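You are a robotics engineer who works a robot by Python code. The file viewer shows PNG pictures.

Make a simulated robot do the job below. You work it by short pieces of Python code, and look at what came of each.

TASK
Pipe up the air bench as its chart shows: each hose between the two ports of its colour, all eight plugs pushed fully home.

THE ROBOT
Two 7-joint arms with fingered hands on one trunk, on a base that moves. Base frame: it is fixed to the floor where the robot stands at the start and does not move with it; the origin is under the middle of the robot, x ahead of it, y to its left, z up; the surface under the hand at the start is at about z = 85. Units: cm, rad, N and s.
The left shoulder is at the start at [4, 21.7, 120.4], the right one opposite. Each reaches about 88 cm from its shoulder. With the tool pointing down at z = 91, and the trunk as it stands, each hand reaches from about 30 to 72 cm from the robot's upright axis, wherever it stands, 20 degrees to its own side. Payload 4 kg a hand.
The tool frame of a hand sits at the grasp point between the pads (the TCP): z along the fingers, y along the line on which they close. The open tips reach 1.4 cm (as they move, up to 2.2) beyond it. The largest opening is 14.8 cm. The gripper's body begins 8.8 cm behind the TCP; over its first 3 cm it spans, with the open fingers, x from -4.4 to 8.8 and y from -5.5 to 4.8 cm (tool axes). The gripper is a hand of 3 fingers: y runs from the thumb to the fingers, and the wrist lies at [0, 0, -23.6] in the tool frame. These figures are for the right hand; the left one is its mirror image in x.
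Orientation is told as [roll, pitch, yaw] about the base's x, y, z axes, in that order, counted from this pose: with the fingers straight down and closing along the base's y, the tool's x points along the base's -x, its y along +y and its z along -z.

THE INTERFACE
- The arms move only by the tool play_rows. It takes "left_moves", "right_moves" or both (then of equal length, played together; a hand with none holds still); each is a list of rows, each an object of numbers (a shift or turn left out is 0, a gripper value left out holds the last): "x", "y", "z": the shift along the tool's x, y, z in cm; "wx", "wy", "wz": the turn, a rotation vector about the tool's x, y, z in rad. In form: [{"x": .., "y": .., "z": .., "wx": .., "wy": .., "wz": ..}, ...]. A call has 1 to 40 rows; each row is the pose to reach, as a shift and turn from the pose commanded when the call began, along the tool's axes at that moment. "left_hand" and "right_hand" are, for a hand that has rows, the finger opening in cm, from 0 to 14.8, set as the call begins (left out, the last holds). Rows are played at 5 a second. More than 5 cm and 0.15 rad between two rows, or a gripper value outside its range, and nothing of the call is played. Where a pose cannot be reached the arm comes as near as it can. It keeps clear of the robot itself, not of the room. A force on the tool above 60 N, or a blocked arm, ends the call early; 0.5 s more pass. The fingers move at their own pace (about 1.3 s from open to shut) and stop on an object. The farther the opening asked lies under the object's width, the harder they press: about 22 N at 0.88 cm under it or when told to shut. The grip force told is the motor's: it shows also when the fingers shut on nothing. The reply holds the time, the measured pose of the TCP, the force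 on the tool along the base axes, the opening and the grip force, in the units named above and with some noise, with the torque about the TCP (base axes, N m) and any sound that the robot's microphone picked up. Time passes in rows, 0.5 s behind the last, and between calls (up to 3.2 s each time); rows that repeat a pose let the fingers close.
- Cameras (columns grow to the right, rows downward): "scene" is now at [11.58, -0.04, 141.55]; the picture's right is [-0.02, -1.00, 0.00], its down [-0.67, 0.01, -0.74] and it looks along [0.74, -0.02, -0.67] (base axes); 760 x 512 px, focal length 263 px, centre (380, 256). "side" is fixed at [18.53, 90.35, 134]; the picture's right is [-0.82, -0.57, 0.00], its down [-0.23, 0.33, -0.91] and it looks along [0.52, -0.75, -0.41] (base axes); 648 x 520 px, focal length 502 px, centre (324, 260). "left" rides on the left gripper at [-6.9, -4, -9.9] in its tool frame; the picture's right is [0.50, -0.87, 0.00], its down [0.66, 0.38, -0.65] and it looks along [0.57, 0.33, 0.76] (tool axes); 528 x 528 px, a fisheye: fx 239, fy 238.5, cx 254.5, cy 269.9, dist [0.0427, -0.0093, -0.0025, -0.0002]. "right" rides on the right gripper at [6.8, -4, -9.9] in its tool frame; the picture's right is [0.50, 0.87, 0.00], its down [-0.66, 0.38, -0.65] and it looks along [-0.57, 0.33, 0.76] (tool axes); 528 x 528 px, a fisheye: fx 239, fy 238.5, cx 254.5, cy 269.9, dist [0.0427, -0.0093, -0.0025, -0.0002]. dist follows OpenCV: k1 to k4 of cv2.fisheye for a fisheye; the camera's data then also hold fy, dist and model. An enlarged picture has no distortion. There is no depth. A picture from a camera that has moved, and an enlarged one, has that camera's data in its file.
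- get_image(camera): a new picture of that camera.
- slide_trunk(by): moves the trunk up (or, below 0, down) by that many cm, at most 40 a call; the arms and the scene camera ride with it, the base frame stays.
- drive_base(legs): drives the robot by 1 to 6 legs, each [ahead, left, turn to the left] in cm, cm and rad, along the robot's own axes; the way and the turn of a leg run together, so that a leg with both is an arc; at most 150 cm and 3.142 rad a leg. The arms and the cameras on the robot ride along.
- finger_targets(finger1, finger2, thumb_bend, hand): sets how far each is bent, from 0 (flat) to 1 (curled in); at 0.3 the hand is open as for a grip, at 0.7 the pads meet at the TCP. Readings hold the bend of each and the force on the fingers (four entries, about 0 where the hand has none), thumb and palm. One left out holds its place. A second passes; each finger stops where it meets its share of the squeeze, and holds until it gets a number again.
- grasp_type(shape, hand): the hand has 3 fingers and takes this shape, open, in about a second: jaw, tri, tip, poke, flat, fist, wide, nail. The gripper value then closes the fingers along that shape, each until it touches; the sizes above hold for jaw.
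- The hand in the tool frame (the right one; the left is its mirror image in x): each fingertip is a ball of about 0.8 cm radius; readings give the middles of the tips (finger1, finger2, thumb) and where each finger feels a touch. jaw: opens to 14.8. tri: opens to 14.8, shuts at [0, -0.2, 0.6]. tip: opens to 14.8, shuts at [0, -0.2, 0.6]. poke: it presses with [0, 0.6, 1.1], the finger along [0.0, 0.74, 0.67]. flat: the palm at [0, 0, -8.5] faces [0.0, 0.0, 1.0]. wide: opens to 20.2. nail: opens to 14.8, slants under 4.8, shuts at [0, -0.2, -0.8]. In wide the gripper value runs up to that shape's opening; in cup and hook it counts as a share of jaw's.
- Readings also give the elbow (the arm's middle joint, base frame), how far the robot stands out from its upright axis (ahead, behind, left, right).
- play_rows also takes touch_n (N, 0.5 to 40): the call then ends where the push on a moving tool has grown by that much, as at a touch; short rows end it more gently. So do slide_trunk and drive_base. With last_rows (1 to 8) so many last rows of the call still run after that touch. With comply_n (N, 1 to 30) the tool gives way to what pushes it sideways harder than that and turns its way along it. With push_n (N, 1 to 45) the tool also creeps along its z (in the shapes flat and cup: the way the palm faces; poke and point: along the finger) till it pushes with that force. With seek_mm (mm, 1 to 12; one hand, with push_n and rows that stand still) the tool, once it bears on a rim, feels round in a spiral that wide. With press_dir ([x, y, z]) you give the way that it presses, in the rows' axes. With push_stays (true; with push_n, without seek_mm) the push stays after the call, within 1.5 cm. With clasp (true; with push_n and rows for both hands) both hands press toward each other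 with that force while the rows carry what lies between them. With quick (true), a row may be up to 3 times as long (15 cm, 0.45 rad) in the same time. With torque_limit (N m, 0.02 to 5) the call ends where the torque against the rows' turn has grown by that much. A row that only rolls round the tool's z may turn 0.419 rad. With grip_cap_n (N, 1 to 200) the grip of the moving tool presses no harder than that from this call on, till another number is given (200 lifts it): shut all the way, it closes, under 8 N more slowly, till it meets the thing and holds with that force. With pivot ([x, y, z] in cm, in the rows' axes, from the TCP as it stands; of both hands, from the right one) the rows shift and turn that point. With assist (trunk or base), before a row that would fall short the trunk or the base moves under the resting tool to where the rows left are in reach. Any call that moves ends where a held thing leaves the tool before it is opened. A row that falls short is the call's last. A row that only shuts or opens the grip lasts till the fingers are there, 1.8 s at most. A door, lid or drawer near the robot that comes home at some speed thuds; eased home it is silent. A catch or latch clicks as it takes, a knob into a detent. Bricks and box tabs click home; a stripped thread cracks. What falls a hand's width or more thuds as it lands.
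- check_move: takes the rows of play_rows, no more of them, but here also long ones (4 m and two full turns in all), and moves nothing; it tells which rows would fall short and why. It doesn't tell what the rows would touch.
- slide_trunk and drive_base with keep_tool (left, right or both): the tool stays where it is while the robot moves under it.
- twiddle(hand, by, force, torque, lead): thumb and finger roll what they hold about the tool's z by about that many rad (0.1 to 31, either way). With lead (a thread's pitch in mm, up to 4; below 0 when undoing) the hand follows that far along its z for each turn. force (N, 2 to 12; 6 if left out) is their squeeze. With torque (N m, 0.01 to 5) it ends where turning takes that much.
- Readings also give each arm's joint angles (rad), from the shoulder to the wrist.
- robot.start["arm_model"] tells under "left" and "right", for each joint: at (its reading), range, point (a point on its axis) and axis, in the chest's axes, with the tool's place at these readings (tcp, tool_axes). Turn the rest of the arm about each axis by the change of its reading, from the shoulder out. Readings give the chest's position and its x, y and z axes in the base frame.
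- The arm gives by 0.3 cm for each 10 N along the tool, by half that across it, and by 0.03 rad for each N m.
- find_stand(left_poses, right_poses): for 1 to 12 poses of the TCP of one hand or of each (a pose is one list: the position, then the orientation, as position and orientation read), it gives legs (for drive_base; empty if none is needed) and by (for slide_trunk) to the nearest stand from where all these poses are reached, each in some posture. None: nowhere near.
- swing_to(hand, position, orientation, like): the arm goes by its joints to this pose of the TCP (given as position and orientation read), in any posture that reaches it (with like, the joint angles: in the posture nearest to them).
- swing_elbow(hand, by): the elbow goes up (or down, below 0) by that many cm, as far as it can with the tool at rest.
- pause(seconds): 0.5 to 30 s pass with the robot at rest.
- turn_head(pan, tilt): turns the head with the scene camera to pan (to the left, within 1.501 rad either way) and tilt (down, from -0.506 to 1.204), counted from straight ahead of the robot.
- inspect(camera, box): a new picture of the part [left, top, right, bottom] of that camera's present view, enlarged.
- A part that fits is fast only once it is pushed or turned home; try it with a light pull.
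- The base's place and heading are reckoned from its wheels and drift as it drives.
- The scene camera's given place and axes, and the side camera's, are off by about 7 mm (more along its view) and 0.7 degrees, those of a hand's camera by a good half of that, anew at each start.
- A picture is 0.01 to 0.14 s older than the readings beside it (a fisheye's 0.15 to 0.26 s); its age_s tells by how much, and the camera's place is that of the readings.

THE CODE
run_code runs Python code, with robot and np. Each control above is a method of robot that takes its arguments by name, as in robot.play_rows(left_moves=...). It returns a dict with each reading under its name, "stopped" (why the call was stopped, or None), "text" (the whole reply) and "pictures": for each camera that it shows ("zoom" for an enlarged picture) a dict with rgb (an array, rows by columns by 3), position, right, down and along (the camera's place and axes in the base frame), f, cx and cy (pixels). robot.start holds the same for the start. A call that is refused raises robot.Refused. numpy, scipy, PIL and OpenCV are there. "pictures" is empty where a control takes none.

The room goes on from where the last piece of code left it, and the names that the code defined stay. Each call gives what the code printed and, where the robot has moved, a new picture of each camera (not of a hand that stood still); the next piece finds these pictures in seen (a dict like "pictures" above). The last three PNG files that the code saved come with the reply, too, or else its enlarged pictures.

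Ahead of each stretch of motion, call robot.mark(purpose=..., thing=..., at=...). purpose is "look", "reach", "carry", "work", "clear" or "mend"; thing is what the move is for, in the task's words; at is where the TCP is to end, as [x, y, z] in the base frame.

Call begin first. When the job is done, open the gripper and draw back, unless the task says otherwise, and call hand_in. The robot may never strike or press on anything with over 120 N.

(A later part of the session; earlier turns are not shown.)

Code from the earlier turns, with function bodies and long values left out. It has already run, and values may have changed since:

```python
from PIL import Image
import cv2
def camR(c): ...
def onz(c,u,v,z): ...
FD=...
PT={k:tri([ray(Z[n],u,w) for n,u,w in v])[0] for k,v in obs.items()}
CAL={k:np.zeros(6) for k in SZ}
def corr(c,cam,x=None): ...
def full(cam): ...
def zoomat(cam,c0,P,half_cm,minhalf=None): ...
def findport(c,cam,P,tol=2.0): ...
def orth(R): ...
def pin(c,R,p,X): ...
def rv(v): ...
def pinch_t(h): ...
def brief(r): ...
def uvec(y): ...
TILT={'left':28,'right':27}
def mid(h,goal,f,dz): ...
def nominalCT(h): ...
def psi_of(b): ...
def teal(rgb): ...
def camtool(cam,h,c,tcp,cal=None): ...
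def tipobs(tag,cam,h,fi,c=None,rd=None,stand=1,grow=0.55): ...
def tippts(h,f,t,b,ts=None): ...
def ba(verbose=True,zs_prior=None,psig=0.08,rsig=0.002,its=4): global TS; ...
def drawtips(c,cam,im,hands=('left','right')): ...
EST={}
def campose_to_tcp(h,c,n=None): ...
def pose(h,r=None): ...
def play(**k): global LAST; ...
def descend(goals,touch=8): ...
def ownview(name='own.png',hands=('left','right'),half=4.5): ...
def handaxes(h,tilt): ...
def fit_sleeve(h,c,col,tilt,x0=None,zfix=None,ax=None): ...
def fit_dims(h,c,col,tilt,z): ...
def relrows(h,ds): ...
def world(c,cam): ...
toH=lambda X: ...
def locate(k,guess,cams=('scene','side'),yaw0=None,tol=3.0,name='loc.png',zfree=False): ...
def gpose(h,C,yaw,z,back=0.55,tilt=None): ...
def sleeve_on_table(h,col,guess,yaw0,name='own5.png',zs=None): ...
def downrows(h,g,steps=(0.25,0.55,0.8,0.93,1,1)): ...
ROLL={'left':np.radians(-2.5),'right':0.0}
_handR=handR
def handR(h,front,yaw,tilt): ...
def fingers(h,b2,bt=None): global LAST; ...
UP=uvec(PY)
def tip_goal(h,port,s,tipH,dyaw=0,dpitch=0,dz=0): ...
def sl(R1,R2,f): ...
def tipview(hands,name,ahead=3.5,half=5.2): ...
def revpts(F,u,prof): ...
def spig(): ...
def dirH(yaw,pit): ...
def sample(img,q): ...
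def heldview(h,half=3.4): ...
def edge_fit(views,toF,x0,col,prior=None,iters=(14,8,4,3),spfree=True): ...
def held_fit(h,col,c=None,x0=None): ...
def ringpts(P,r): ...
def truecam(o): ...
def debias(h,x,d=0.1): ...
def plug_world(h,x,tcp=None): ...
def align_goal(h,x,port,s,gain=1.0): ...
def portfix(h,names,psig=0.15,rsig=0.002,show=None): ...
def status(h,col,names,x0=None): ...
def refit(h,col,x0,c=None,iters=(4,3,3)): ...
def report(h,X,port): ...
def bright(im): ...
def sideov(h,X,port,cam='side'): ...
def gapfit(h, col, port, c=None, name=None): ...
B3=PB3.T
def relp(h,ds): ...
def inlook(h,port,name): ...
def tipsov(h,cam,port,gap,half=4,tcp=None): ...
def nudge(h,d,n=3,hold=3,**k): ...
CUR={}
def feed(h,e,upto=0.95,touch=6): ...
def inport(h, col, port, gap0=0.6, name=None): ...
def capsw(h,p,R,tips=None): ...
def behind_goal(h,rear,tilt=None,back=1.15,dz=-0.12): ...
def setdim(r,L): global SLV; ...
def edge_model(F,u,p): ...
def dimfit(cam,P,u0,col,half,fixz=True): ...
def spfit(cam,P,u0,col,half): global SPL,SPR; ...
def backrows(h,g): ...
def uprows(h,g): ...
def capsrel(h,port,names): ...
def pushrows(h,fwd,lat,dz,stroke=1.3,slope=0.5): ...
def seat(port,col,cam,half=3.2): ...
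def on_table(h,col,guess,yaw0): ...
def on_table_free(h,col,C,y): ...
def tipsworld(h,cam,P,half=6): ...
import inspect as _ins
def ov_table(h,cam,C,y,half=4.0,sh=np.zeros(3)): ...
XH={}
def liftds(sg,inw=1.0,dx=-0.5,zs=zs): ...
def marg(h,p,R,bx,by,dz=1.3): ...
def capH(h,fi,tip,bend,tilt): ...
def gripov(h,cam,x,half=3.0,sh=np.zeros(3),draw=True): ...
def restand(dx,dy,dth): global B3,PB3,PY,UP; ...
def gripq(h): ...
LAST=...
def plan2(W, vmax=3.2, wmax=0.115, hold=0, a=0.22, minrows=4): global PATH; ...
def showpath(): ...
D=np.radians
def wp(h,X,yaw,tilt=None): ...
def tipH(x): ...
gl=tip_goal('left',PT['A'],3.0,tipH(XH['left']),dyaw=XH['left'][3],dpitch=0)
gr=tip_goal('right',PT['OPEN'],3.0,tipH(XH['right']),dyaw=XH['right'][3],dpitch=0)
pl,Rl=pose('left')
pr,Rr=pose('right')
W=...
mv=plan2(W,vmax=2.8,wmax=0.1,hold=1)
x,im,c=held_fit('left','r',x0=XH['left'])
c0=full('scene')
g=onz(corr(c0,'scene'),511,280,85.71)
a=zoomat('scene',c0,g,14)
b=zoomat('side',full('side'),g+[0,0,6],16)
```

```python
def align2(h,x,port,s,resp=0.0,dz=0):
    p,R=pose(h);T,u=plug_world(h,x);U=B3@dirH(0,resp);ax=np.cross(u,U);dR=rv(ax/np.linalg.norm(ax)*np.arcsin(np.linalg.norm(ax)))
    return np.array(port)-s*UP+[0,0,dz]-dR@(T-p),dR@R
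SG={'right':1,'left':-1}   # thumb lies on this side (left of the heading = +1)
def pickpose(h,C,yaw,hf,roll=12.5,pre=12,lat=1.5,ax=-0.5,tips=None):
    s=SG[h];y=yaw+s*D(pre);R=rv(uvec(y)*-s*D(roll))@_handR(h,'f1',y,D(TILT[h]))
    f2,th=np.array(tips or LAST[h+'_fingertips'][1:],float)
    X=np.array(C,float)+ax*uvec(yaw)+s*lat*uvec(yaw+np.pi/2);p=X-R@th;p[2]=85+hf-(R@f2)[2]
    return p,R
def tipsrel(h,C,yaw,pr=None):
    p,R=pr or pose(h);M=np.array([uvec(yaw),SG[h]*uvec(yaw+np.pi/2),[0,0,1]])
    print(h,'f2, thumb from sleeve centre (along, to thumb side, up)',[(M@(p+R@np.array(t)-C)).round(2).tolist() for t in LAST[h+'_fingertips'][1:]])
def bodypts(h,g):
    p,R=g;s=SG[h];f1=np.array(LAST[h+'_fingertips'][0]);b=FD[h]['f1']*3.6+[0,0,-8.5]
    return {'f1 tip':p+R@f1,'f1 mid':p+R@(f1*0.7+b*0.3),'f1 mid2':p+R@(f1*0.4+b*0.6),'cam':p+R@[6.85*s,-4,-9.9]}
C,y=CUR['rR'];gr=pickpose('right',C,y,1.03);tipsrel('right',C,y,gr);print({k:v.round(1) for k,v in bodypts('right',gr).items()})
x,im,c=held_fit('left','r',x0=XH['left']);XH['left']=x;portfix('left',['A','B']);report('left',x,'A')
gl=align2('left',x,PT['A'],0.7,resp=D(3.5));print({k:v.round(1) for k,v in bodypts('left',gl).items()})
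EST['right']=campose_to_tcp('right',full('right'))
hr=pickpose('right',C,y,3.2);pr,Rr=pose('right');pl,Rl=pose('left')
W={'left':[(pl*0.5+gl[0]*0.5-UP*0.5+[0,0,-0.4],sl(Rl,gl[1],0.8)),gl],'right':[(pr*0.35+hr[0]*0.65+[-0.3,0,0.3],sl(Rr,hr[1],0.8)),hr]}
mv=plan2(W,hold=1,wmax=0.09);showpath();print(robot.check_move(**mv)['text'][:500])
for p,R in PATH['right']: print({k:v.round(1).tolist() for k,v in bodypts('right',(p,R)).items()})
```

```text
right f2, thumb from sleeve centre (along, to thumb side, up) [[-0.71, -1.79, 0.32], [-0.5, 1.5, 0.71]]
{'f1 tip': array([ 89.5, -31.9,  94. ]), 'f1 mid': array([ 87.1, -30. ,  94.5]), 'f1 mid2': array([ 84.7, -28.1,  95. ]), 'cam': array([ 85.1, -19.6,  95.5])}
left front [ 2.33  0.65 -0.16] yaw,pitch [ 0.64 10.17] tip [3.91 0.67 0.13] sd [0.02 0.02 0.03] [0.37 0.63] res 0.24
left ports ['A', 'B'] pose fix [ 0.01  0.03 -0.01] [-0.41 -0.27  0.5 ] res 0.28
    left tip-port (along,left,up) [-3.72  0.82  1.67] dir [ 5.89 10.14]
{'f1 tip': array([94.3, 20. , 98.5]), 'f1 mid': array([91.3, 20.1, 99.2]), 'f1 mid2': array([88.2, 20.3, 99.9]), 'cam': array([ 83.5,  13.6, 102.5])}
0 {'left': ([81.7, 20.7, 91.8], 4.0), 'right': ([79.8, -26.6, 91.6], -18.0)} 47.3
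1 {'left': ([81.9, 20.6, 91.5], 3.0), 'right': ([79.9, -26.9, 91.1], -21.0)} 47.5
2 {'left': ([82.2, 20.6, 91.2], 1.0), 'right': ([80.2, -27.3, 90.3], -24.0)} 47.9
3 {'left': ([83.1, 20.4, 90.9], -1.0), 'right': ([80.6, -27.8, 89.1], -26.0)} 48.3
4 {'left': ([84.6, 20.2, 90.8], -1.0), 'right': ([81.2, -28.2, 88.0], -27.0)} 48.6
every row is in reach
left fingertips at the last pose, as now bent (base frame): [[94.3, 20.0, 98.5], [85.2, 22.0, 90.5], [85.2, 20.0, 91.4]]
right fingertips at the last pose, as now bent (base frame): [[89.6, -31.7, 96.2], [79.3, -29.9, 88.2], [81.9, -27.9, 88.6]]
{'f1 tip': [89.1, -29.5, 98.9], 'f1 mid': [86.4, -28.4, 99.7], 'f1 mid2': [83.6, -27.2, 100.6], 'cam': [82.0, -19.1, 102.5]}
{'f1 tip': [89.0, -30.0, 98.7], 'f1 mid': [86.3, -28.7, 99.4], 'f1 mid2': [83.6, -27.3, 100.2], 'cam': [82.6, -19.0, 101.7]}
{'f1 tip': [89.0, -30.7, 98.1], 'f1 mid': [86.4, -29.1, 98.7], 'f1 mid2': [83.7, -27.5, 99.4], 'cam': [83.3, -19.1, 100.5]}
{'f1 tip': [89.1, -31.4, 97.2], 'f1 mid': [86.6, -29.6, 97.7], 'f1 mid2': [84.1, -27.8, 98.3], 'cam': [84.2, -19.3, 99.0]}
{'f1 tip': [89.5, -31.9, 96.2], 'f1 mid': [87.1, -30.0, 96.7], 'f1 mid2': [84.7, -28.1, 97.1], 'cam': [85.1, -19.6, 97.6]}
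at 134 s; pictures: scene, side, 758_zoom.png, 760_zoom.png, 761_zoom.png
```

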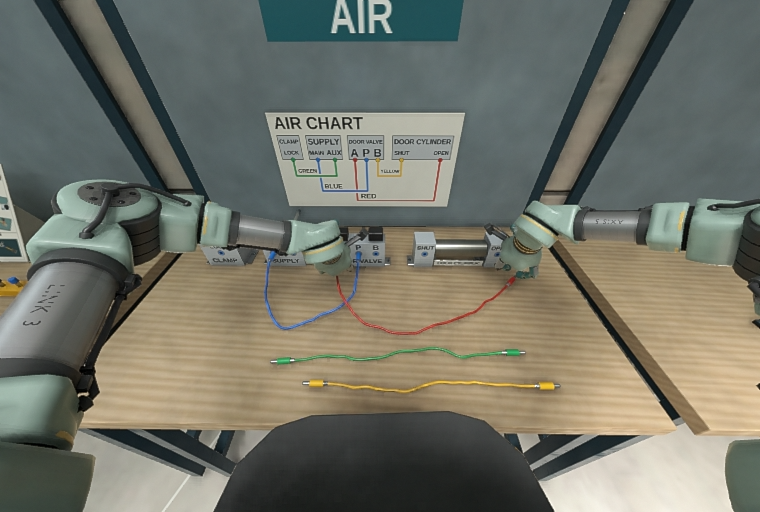

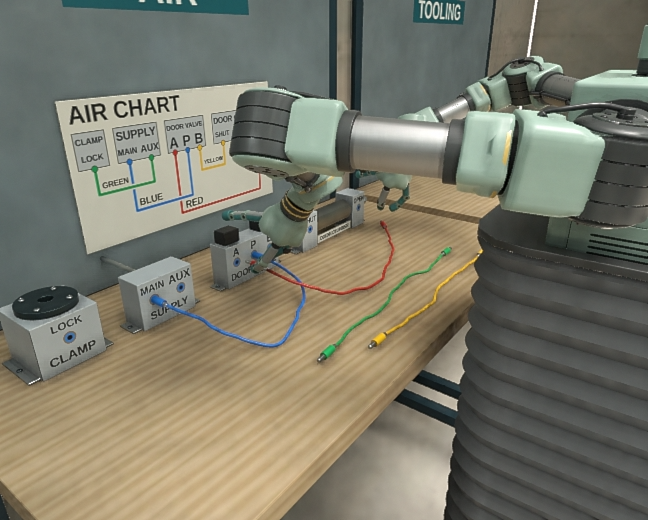

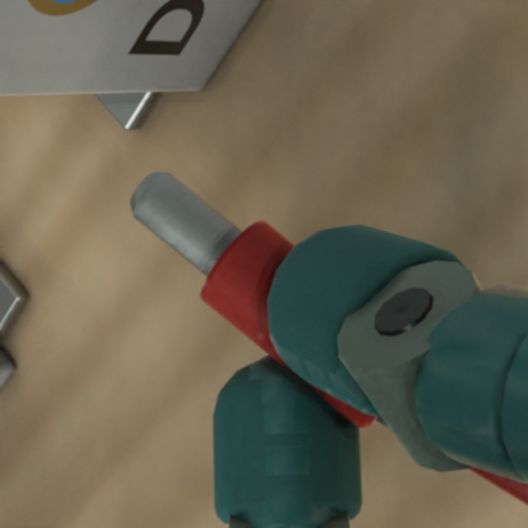

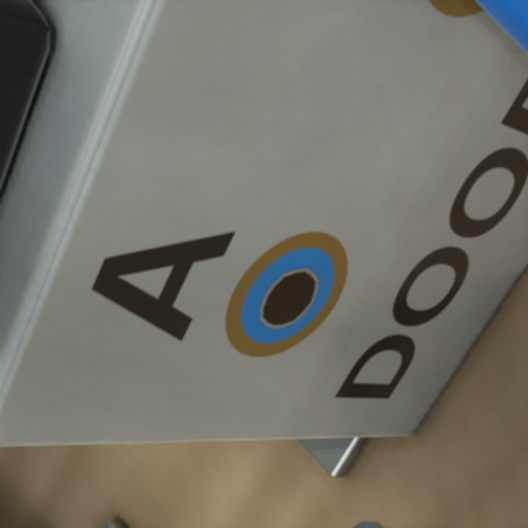

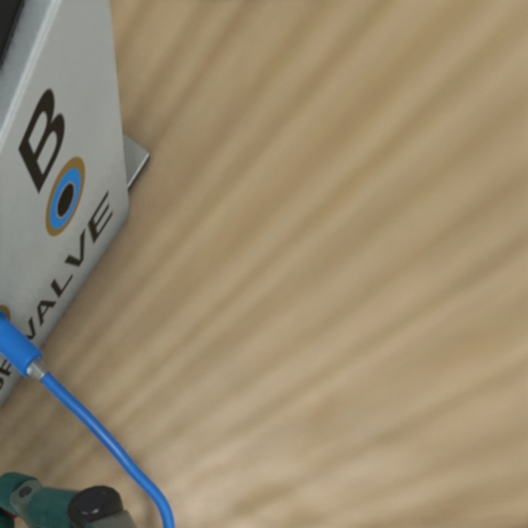

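```python
c=zoomat('right',full('right'),PT['OPEN']+[1,-1,1.5],7);cc=world(c,'right');im=bright(c['rgb']).copy()
for lat in(-2.0,-2.5,-3.0,2.5):
    q=pin(cc,camR(cc),cc['position'],np.array([PT['OPEN']+B3@[0.15,lat,u] for u in(-5.4,3.86)]+[PT['OPEN']+B3@[5,lat,3.86]]))
    cv2.polylines(im,[np.round(q).astype(np.int32)],False,(255,255,0),1)
Image.fromarray(im).save('o.png')
```

```text
at 134 s; pictures: o.png
```

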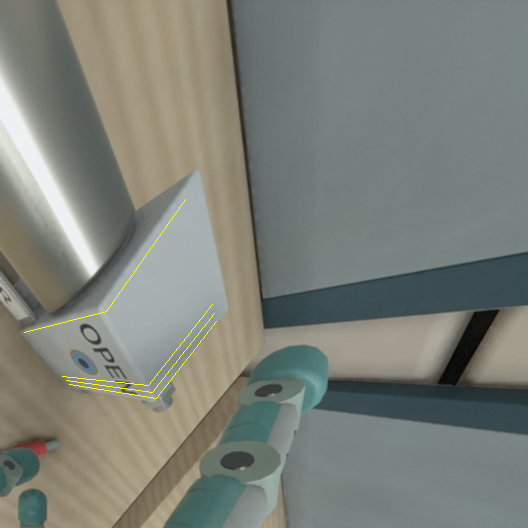

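```python
TILT['right']=37
def f1clear(h,g,lo,hi):
    p,R=g;f1=np.array(LAST[h+'_fingertips'][0]);b=FD[h]['f1']*3.6+[0,0,-8.5]
    X=np.array([p+R@(f1*t+b*(1-t)) for t in np.linspace(0,1,30)]);return np.linalg.norm(np.maximum(0,np.maximum(np.array(lo)-X,X-np.array(hi))),axis=1).min()
gr=pickpose('right',C,y,1.03,pre=6);tipsrel('right',C,y,gr);cl=f1clear('right',gr,[87.7,-29.1,85],[94,-23.9,94.3]);print('f1 axis to block',cl)
assert cl>1.9
portfix('left',['A','B']);gl=align2('left',XH['left'],PT['A'],0.7,resp=D(3.8))
EST['right']=campose_to_tcp('right',full('right'))
hr=pickpose('right',C,y,3.0,pre=6);pr,Rr=pose('right');pl,Rl=pose('left')
W={'left':[(pl*0.5+gl[0]*0.5-UP*0.4+[0,0,-0.3],sl(Rl,gl[1],0.7)),gl],'right':[(pr*0.35+hr[0]*0.65+[-0.3,0,0.3],sl(Rr,hr[1],0.8)),hr]}
mv=plan2(W,hold=2,wmax=0.07,vmax=1.5);print(len(mv['left_moves']))
robot.mark(purpose='carry',thing='red plug to DOOR VALVE A',at=[float(v) for v in gl[0]])
r=play(**mv);gripq('left')
```

```text
right f2, thumb from sleeve centre (along, to thumb side, up) [[-0.99, -1.75, 0.32], [-0.5, 1.5, 0.76]]
f1 axis to block 1.6628474233335508
Traceback (most recent call last):
  File "code135", line 6, in <module>
    assert cl>1.9
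           ^^^^^^
AssertionError
at 134 s; pictures: none, as the robot has not moved
```

```python
TILT['right']=38;PRE=3
gr=pickpose('right',C,y,1.03,pre=PRE);tipsrel('right',C,y,gr);cl=f1clear('right',gr,[87.7,-29.1,85],[94,-23.9,94.3]);print('f1 axis to block',cl)
assert cl>1.9
portfix('left',['A','B']);gl=align2('left',XH['left'],PT['A'],0.7,resp=D(3.8))
EST['right']=campose_to_tcp('right',full('right'))
hr=pickpose('right',C,y,3.0,pre=PRE);pr,Rr=pose('right');pl,Rl=pose('left')
W={'left':[(pl*0.5+gl[0]*0.5-UP*0.4+[0,0,-0.3],sl(Rl,gl[1],0.7)),gl],'right':[(pr*0.35+hr[0]*0.65+[-0.3,0,0.3],sl(Rr,hr[1],0.8)),hr]}
mv=plan2(W,hold=2,wmax=0.07,vmax=1.5);print(len(mv['left_moves']))
robot.mark(purpose='carry',thing='red plug to DOOR VALVE A',at=[float(v) for v in gl[0]])
r=play(**mv);gripq('left')
```

```text
right f2, thumb from sleeve centre (along, to thumb side, up) [[-1.14, -1.72, 0.32], [-0.5, 1.5, 0.77]]
f1 axis to block 1.92490954097037
left ports ['A', 'B'] pose fix [ 0.01  0.03 -0.01] [-0.42 -0.26  0.52] res 0.29
11
t 136.7 stopped: None
left tcp [85.06 20.35 91.72] pinch [84.55 20.34 90.74] F [0.0, 0.0, -0.8] [0.23, -0.25, -0.18] T [0.03, -0.01, 0.01] q [ 1.65  0.36 -2.01  1.45 -2.27  1.08 -1.09] elb [57.44, 42.03, 122.94]
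    bend [0.01, 0.63, 0.72] ff [0.1, 8.2, 0.0, 0.0, 8.4, 0.0] tips [[-9.8, 5.64, -1.38], [1.44, 1.28, 0.96], [-0.02, -0.18, 0.28]] grip 8.0
right tcp [ 81.7  -28.08  88.92] pinch [ 81.29 -27.99  87.9 ] F [-0.3, 1.0, -0.3] [-0.16, 0.23, -0.04] T [0.0, -0.01, 0.0] q [ 1.66  0.57 -2.25  1.42 -2.52  1.48 -0.72] elb [54.86, -28.84, 122.63]
    bend [0.0, 0.57, 0.73] ff [0.1, 0.0, 0.0, 0.0, 0.1, 0.0] tips [[9.69, 5.58, -1.38], [-2.89, 1.59, 0.52], [-0.02, -0.31, 0.26]] grip 0.0
  > left_touch: [-, [1.11, 0.89, 0.95], [0.53, -0.23, 1.2]]
  > left joints allow a turn about the tool's z of: [2.094, -4.538]
  > right joints allow a turn about the tool's z of: [4.014, -2.443]
left tips apart 2.17 tipsH [[0.47, 1.82, -0.18], [0.5, -0.13, 0.77]] chord 1.29 touchH [[0.54, 1.32, -0.1], [0.64, 0.05, -0.28]] rel [[0.07, -0.5, 0.08], [0.14, 0.19, -1.05]]
at 137 s; pictures: scene, right, left, side, 768_zoom.png, 769_zoom.png
```

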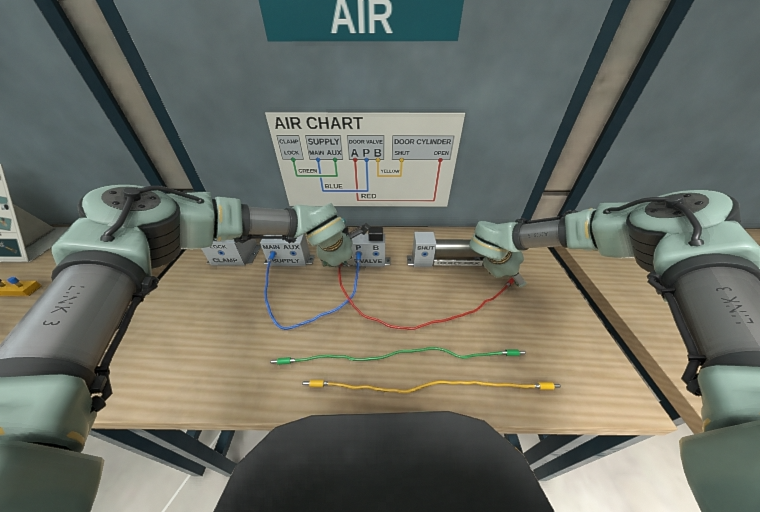

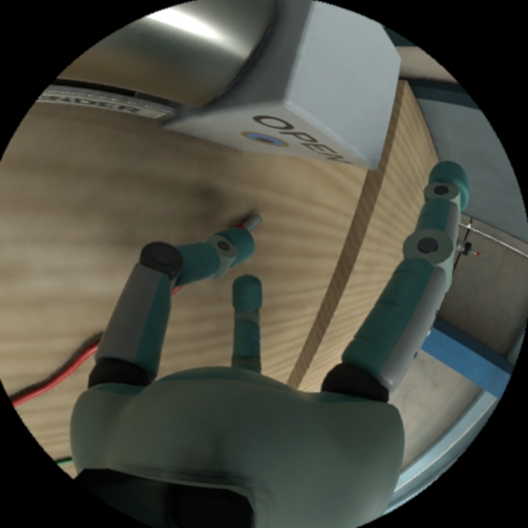

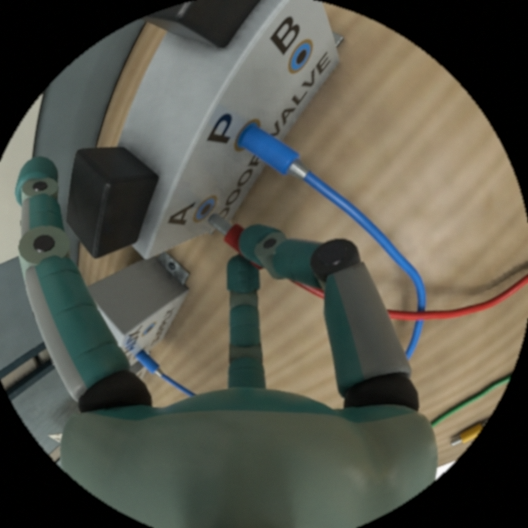

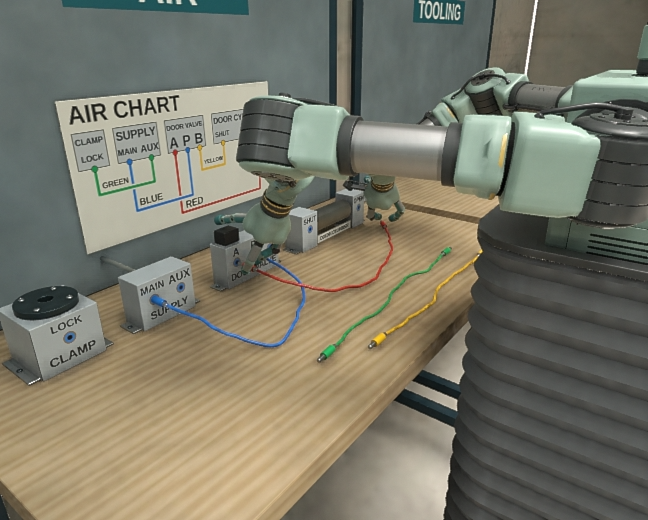

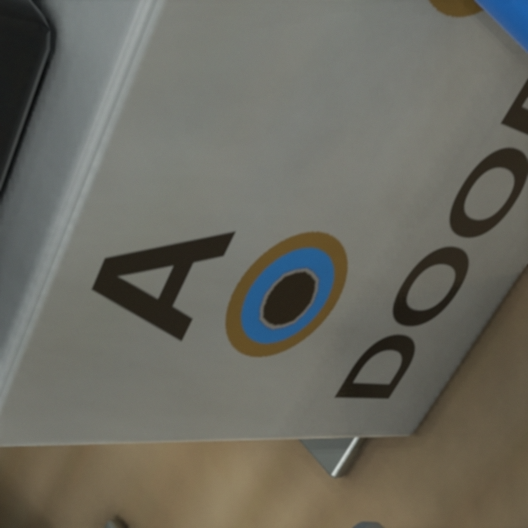

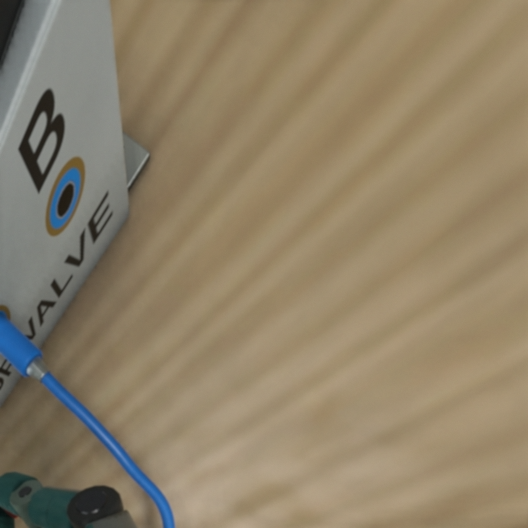

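```python
x,im=refit('left','r',XH['left'])
portfix('left',['A','B']);e=report('left',XH['left'],'A');report('left',x,'A')
Image.fromarray(np.hstack([bright(im)[:512],bright(sideov('left',XH['left'],'A'))[:512],bright(zoomat('side',full('side'),PT['A']+[3,0,6],7)['rgb'])[:512]])).save('o.png')
CUR['rR']=locate('rR',CUR['rR'][0],cams=('side',),yaw0=CUR['rR'][1]) if False else CUR['rR']
EST['right']=campose_to_tcp('right',full('right'))
C,y=CUR['rR']
Image.fromarray(np.hstack([ov_table('right',c,C,y)[:,:560] for c in('right','side','scene')])).save('o2.png');tipsrel('right',C,y)
```

```text
left front [ 2.3   0.64 -0.1 ] yaw,pitch [1.33 9.99] tip [3.88 0.67 0.18] res 0.3
left ports ['A', 'B'] pose fix [0.09 0.18 0.06] [1.14 0.29 1.35] res 0.63
    left tip-port (along,left,up) [-0.61  0.09  0.1 ] dir [0.15 3.77]
    left tip-port (along,left,up) [-0.63  0.09  0.15] dir [0.83 3.6 ]
right f2, thumb from sleeve centre (along, to thumb side, up) [[-1.42, -1.91, 2.43], [-0.55, 1.4, 2.9]]
at 137 s; pictures: o.png, o2.png
```

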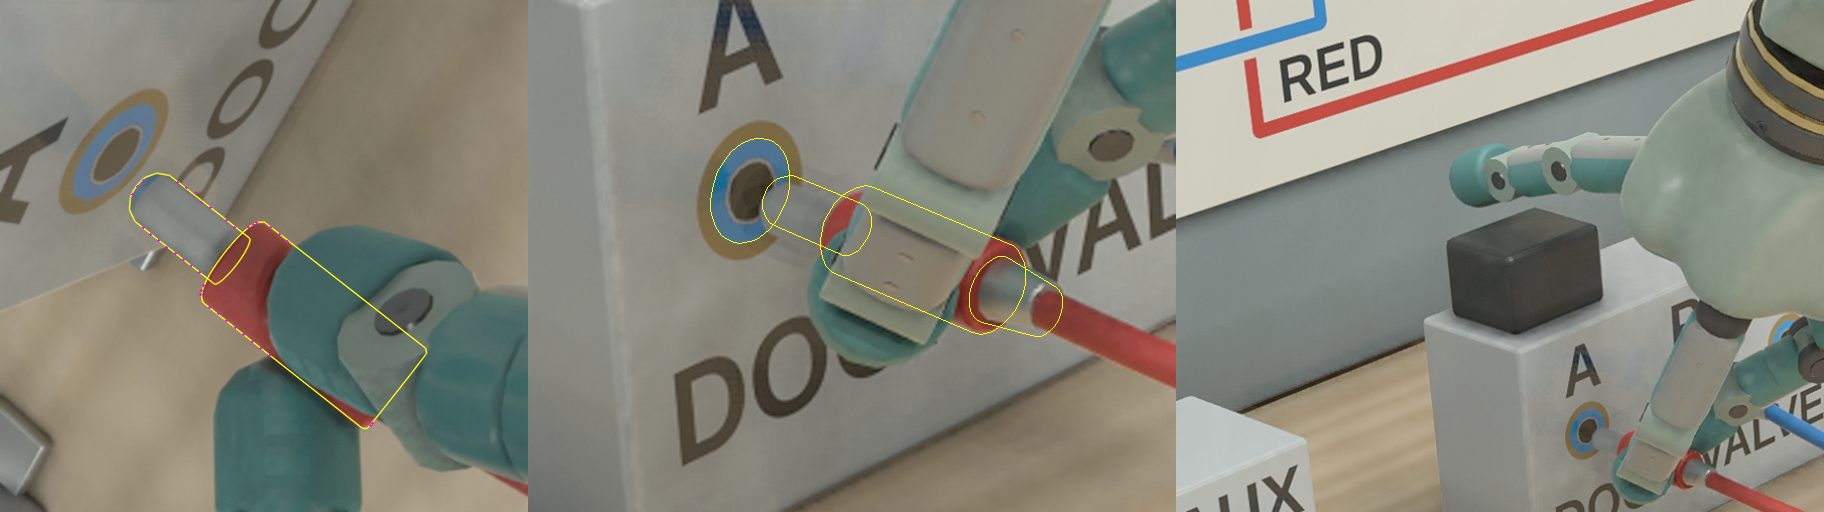

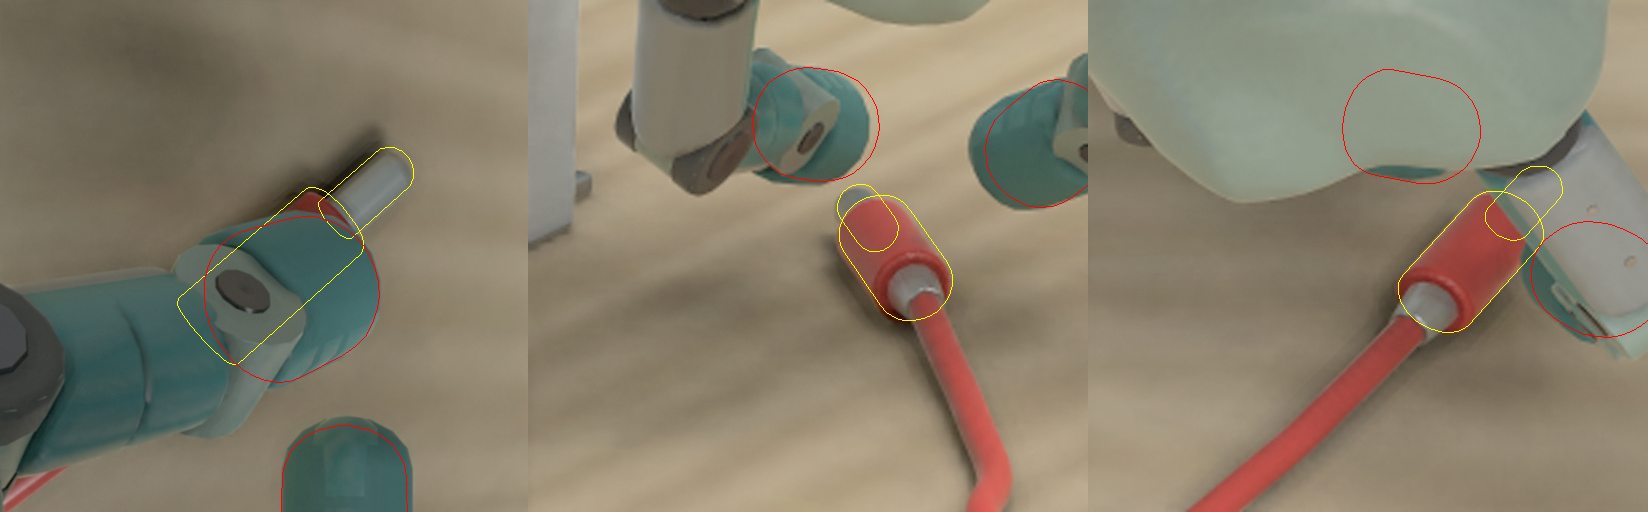

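```python
def ringfit(h,port,x=None,name=None,psig=0.12,rsig=0.002):
    # fit the outer edge of the blue ring and the bore, leaving out what the held plug hides
    c0=full(h);c=zoomat(h,c0,PT[port],1.8,minhalf=14);R0c=orth(camR(c));p0=np.array(c['position']);Rf=orth(camR(c0))
    def cam(n):
        d=dict(c);d['position']=p0+n[:3];R=rv(n[3:])@R0c;d['right'],d['down'],d['along']=R.T;return d
    # corrections of the camera mount are given in the axes of the full picture
    def proj_(n,X):
        Rn=rv(n[3:]);Rc=Rn@Rf;p=p0+n[:3]+Rc@CAL[h][:3];R=Rc@rv(CAL[h][3:])@Rf.T@R0c
        return pin(c,R,p,X),R,p
    return c,proj_
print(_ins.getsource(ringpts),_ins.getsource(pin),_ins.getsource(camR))
c0=full('left');c=zoomat('left',c0,PT['A'],2.0,minhalf=14);print(camR(c0).round(3),camR(c).round(3),c['cx'],c['cy'],c['f'])
cc=world(c,'left');im=bright(c['rgb']).copy()
for r_ in(0.8,):
    cv2.polylines(im,[np.round(pin(cc,camR(cc),cc['position'],ringpts(PT['A'],r_))-.5).astype(np.int32)],True,(255,255,0),1)
b=findport(c,'left',PT['A'],1.5);cv2.polylines(im,[np.round(b[2]).astype(np.int32)],True,(255,0,255),1)
Image.fromarray(im).save('o.png')
```

```text
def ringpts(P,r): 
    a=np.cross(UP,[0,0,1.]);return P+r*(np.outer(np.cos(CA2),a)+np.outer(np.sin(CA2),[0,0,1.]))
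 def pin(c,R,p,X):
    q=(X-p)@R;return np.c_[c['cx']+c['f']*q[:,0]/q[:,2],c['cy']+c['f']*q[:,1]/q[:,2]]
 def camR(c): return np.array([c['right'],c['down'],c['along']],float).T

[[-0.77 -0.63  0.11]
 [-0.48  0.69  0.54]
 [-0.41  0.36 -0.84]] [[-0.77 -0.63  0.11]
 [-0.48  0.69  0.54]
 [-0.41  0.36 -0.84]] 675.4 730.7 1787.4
at 137 s; pictures: o.png
```

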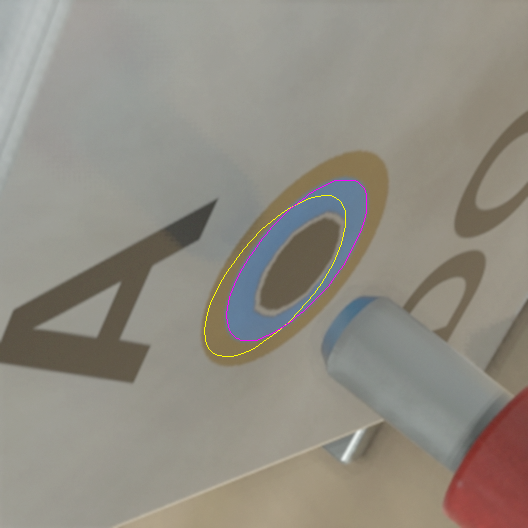

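```python
portfix('left',['A','B']);e=report('left',XH['left'],'A');e[2]-=0.03
lm=feed('left',e,upto=1.15)
EST['right']=campose_to_tcp('right',full('right'))
tips=[[-2.78,1.61,0.58],[-0.02,-0.31,0.26]]
gr=pickpose('right',C,y,1.07,roll=13.5,pre=2,lat=1.45,ax=-0.4,tips=tips);tipsrel('right',C,y,gr);print(f1clear('right',gr,[87.7,-29.1,85],[94,-23.9,94.3]))
rm=downrows('right',gr,steps=(0.2,0.45,0.7,0.87,0.96,1));rm+=[rm[-1]]*(len(lm)-len(rm))
robot.mark(purpose='work',thing='red plug into DOOR VALVE A',at=[float(v) for v in pose('left')[0]+UP*1.8])
r=play(left_moves=lm,right_moves=rm,touch_n=9);gripq('left');gripq('right')
```

```text
left ports ['A', 'B'] pose fix [0.09 0.18 0.06] [1.19 0.28 1.36] res 0.64
    left tip-port (along,left,up) [-0.61  0.09  0.1 ] dir [0.15 3.77]
right f2, thumb from sleeve centre (along, to thumb side, up) [[-1.34, -1.85, 0.35], [-0.4, 1.45, 0.75]]
1.8973224364038963
t 140.1 stopped: stopped in row 12 (left hand): the held thing left the tool; the commanded pose is now the measured one
left tcp [86.91 20.1  91.54] pinch [86.4  20.09 90.56] F [-0.1, -0.1, -0.4] [-1.78, -0.12, -0.01] T [0.0, 0.01, 0.01] q [ 1.63  0.33 -2.    1.36 -2.23  1.06 -1.16] elb [57.94, 41.33, 122.45]
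    bend [0.01, 0.71, 0.71] ff [0.1, 0.1, 0.0, 0.0, 0.0, 0.1] tips [[-9.8, 5.64, -1.38], [0.4, 0.35, 0.56], [-0.02, -0.88, 0.61]] grip 0.2
right tcp [ 81.84 -28.12  86.83] pinch [ 81.42 -28.04  85.82] F [-0.3, 0.0, 0.6] [-0.25, 0.21, 0.54] T [-0.02, -0.01, 0.04] q [ 1.61  0.53 -2.25  1.35 -2.52  1.48 -0.71] elb [55.37, -27.69, 121.05]
    bend [0.0, 0.57, 0.73] ff [0.0, 0.4, 0.1, 0.0, 0.0, 0.1] tips [[9.69, 5.58, -1.38], [-2.89, 1.59, 0.52], [-0.02, -0.31, 0.26]] grip 0.8
  > right_touch: [-, [-3.05, 1.14, 1.5], -]
  > left joints allow a turn about the tool's z of: [2.094, -4.712]
  > right joints allow a turn about the tool's z of: [4.014, -2.443]
  > stopped in row 12 (left hand): the held thing left the tool; the commanded pose is now the measured one
left tips apart 1.30 tipsH [[0.59, 0.52, 0.45], [0.41, -0.76, 0.32]] touch None
right tips apart 3.45 tipsH [[-0.67, -2.82, -0.42], [0.38, 0.26, 0.73]] touch [None, [-3.05, 1.14, 1.5], None]
at 140 s; pictures: scene, right, left, side, 792_zoom.png, 793_zoom.png
```

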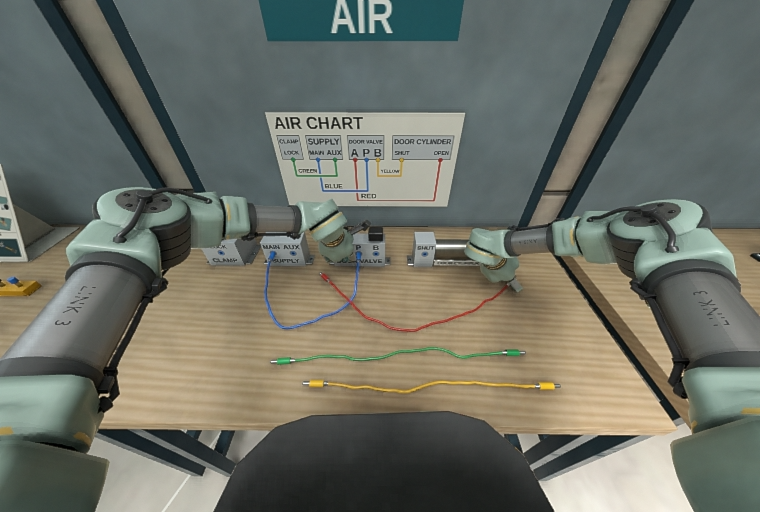

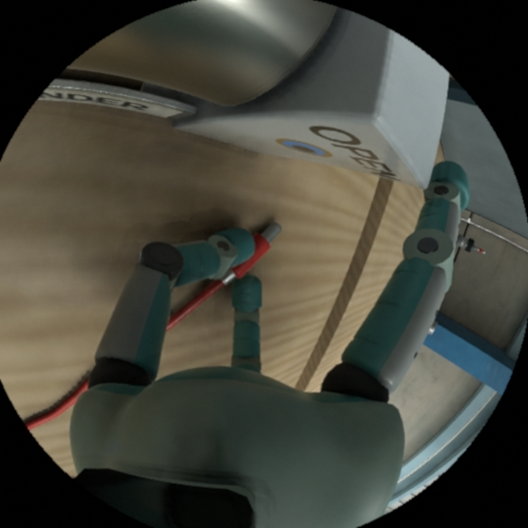

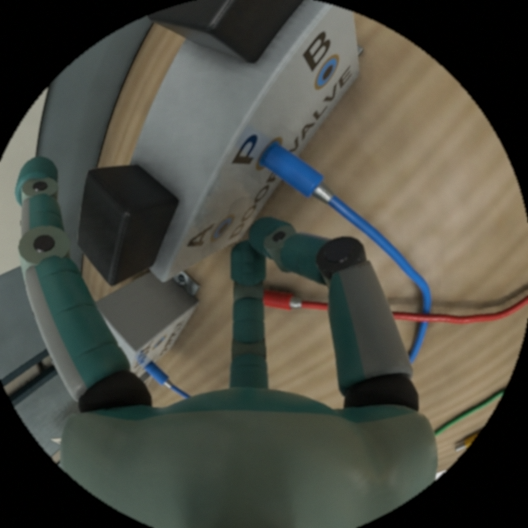

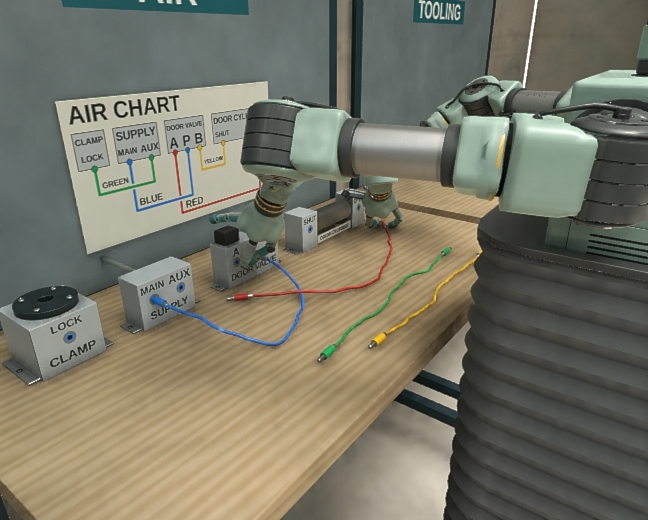

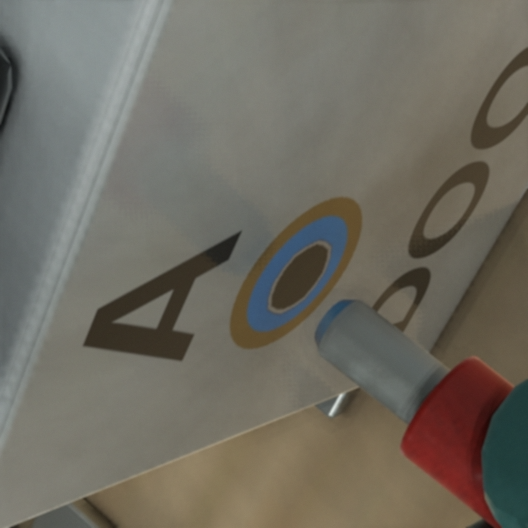

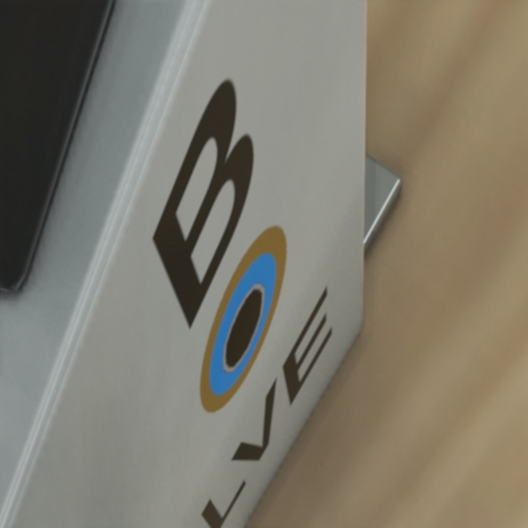

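```python
c0=full('scene');g=onz(corr(c0,'scene'),324,276,85.71);print(g)
CUR['rL']=locate('rL',g,cams=('scene','side'),yaw0=0.7)
C,y=CUR['rR'];Cr,yr,im=on_table('right','r',C,y);tipsrel('right',Cr,yr)
Image.fromarray(np.hstack([bright(im)[:512]]+[ov_table('right',c,Cr,yr)[:,:560] for c in('side','scene')])).save('o2.png')
a=zoomat('side',full('side'),PT['A']+[-3,1,-2],8);b=zoomat('left',full('left'),PT['A'],2.5)
Image.fromarray(np.hstack([bright(a['rgb'][:512]),bright(b['rgb'][:512])])).save('o.png')
```

```text
[84.54 26.06 85.71]
rL [83.82 25.53  0.79  0.   -0.  ] 45.07173018295289 res 0.08034142731946264 ['scene', 'side']
right sleeve [ 81.   -29.44  85.71] -44.7 res 0.6 8 pinch now [ 81.33 -28.09  85.82]
   edge fit [ 81.01 -29.45  85.71] -46.5 res 0.16
right f2, thumb from sleeve centre (along, to thumb side, up) [[-1.39, -1.69, 0.35], [-0.39, 1.59, 0.76]]
at 140 s; pictures: loc.png, o2.png, o.png
```

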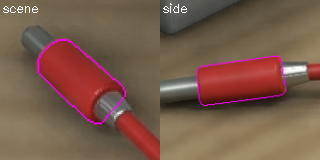

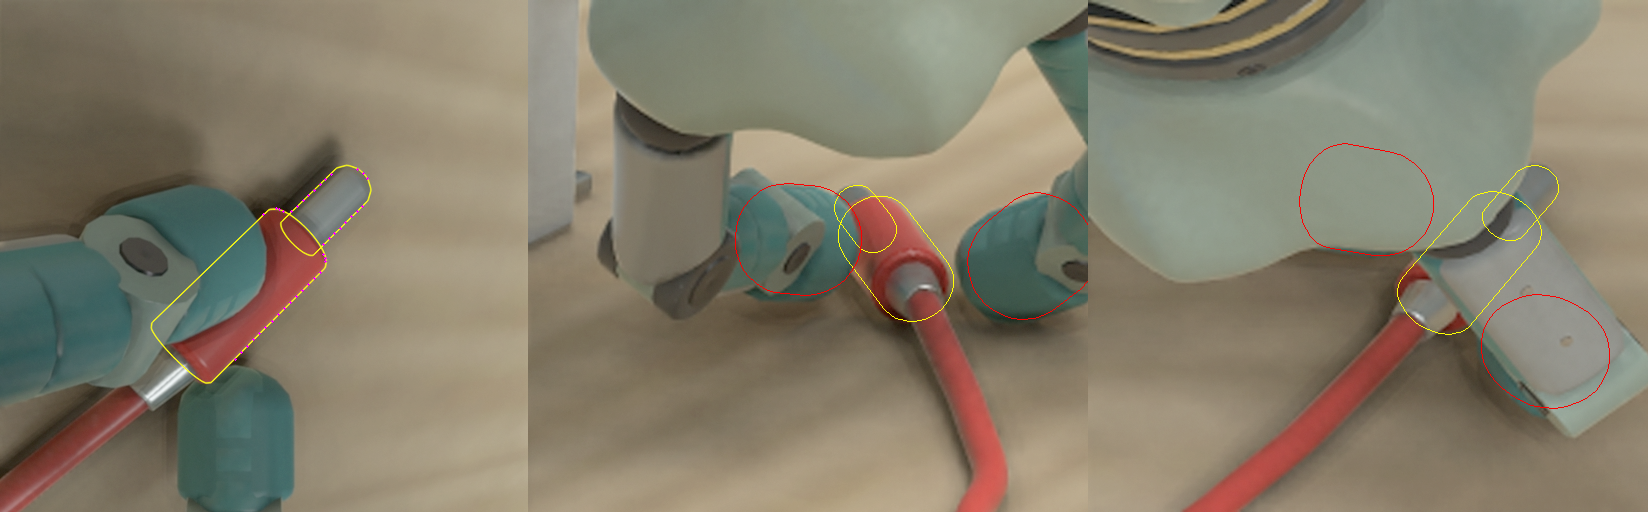

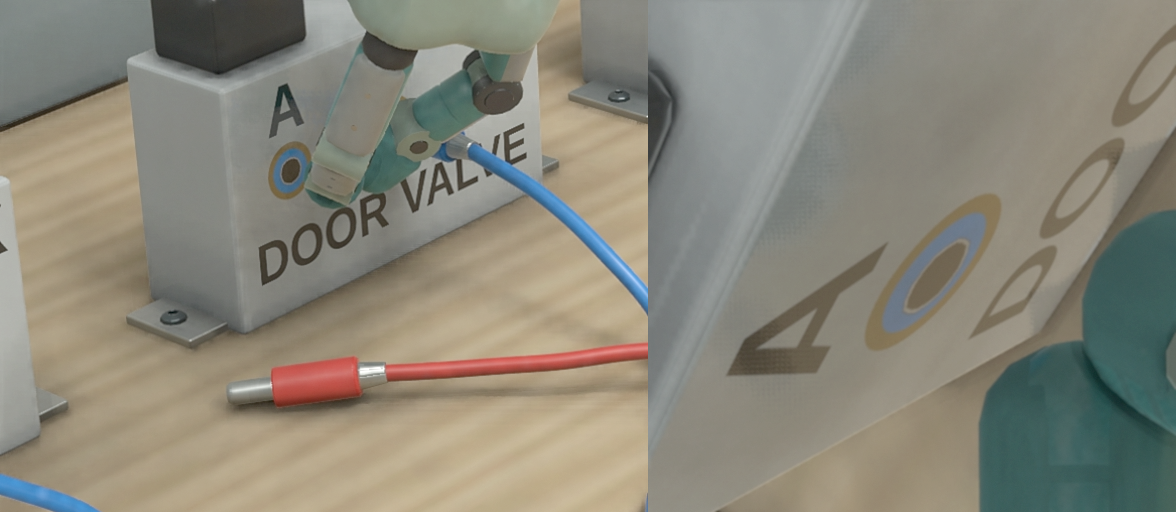

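```python
robot.mark(purpose='mend',thing='red hose, right plug',at=[float(v) for v in LAST['right_position']])
LAST=robot.finger_targets(hand='right',finger2=0.72);EST.clear();brief(LAST);gripq('right')
```

```text
t 141.1 stopped: None
left tcp [86.87 20.13 91.56] pinch [86.36 20.12 90.58] F [0.2, -0.7, -0.2] [0.17, -0.16, -0.07] T [-0.01, -0.02, -0.01] q [ 1.63  0.33 -2.    1.36 -2.22  1.06 -1.16] elb [57.94, 41.33, 122.45]
    bend [0.01, 0.71, 0.71] ff [0.1, 0.0, 0.0, 0.0, 0.0, 0.0] tips [[-9.8, 5.64, -1.38], [0.4, 0.35, 0.56], [-0.02, -0.88, 0.61]] grip 0.0
right tcp [ 81.72 -28.02  86.9 ] pinch [ 81.3  -27.94  85.89] F [-1.2, -0.9, 3.2] [-0.68, -0.14, 1.49] T [-0.03, 0.04, 0.02] q [ 1.61  0.53 -2.25  1.35 -2.52  1.48 -0.72] elb [55.24, -27.97, 121.04]
    bend [0.0, 0.62, 0.73] ff [0.0, 4.7, 0.1, 0.1, 2.2, 0.0] tips [[9.69, 5.58, -1.38], [-1.83, 1.1, 0.97], [-0.02, -0.31, 0.26]] grip 3.6
  > right_touch: [-, [-1.7, 0.58, 1.39], [-0.48, -0.07, 0.85]]
right tips apart 2.40 tipsH [[0.14, -1.87, -0.36], [0.38, 0.26, 0.73]] chord 1.48 touchH [[0.28, -1.35, -0.78], [0.53, -0.18, 0.09]] rel [[0.14, 0.52, -0.42], [0.14, -0.44, -0.64]]
at 141 s; pictures: scene, side
```

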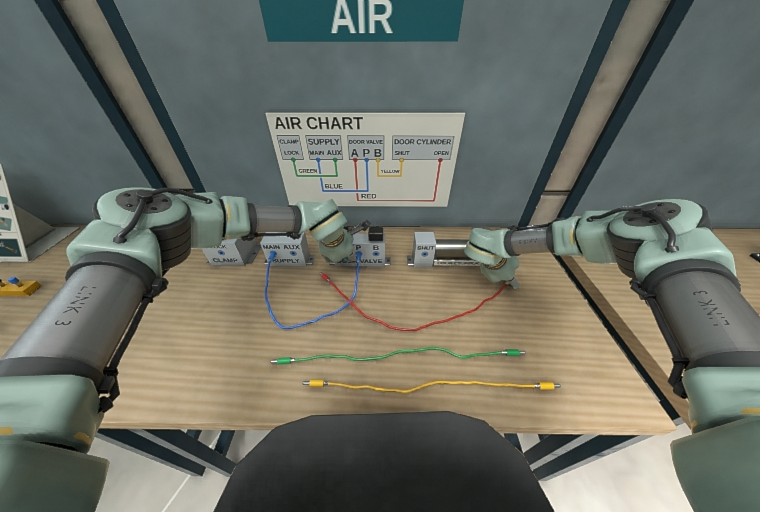

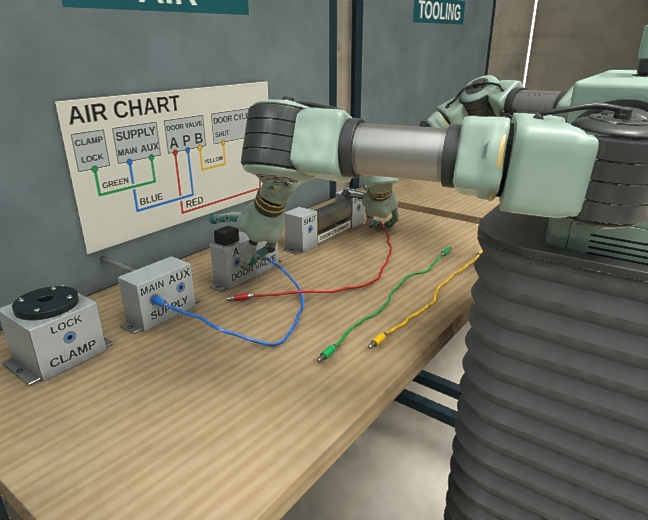

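```python
LAST=robot.finger_targets(hand='right',thumb_bend=0.765);EST.clear();brief(LAST);gripq('right')
```

```text
t 142.6 stopped: None
left tcp [86.88 20.12 91.56] pinch [86.37 20.11 90.58] F [0.0, -0.1, 0.9] [-0.14, -0.01, 0.01] T [-0.02, 0.02, -0.02] q [ 1.63  0.33 -2.    1.36 -2.22  1.06 -1.16] elb [57.94, 41.33, 122.45]
    bend [0.01, 0.71, 0.71] ff [0.1, 0.0, 0.0, 0.1, 0.1, 0.1] tips [[-9.8, 5.64, -1.38], [0.4, 0.35, 0.56], [-0.02, -0.88, 0.61]] grip 0.0
right tcp [ 81.75 -28.02  86.87] pinch [ 81.33 -27.94  85.85] F [-1.0, -0.4, 3.0] [-0.58, -0.1, 2.8] T [-0.04, 0.06, -0.03] q [ 1.61  0.53 -2.25  1.35 -2.52  1.48 -0.72] elb [55.28, -27.81, 121.12]
    bend [0.0, 0.67, 0.77] ff [0.0, 4.3, 0.1, 0.0, 0.1, 0.0] tips [[9.69, 5.58, -1.38], [-1.1, 0.51, 0.84], [-0.08, 0.32, -0.09]] grip 1.8
  > right_touch: [-, [-1.02, 0.22, 1.38], -]
right tips apart 1.39 tipsH [[0.33, -0.99, -0.05], [0.38, -0.32, 1.17]] touch [None, [-1.02, 0.22, 1.38], None]
at 143 s; pictures: scene, right, side
```

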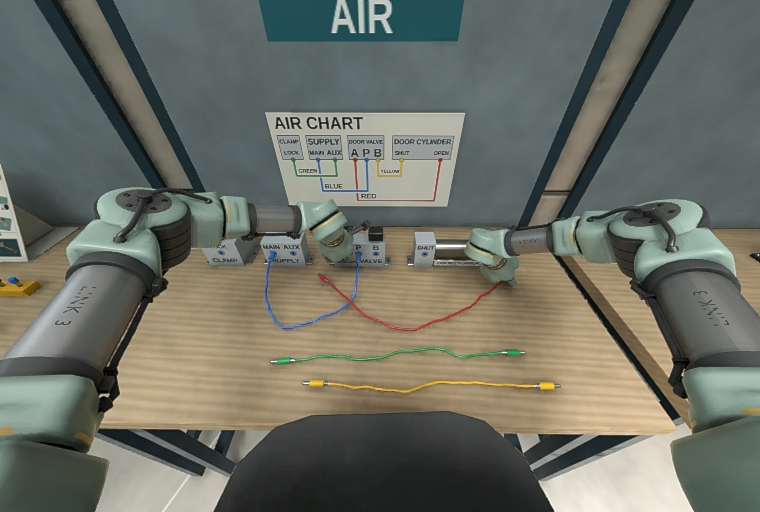

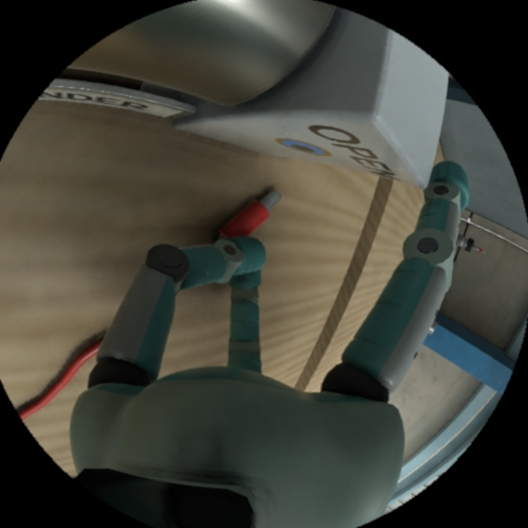

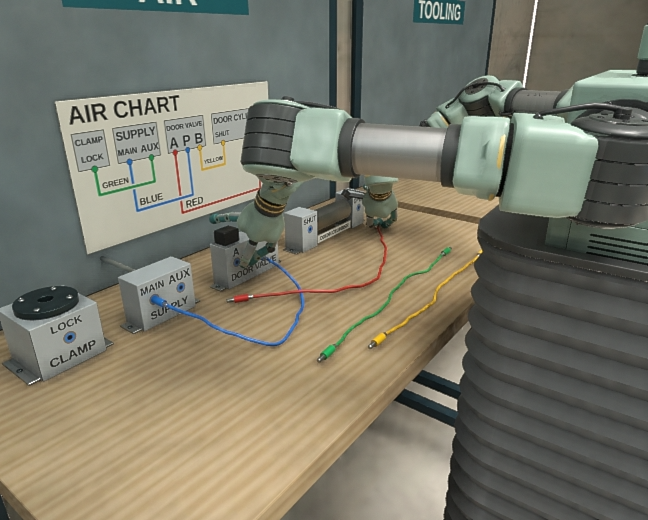

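```python
c0=full('right');g=onz(corr(c0,'right'),245,219,85.71);print(g)
C2,y2,im=on_table('right','r',g,D(-45));tipsrel('right',C2,y2);d=C2-Cr;print('moved along',d@uvec(yr),'thumb side',d@uvec(yr+np.pi/2))
Image.fromarray(np.hstack([bright(im)[:512]]+[ov_table('right',c,C2,y2,half=5)[:,:560] for c in('side','scene')])).save('o2.png')
CUR['rL']=locate('rL',CUR['rL'][0],cams=('scene','side'),yaw0=0.7)
```

```text
[ 83.39 -28.58  85.71]
right sleeve [ 83.08 -28.66  85.71] -46.1 res 1.6 13 pinch now [ 81.27 -28.19  85.75]
   edge fit [ 83.07 -28.72  85.63] -46.6 res 0.16
right f2, thumb from sleeve centre (along, to thumb side, up) [[-1.28, -1.91, 0.23], [-1.26, -0.96, 1.26]]
moved along 0.888208216413097 thumb side 1.9969482871457642
rL [83.41 25.92  0.84  0.   -0.  ] 48.1881617637245 res 0.07641276281849267 ['scene', 'side']
at 143 s; pictures: o2.png, loc.png
```

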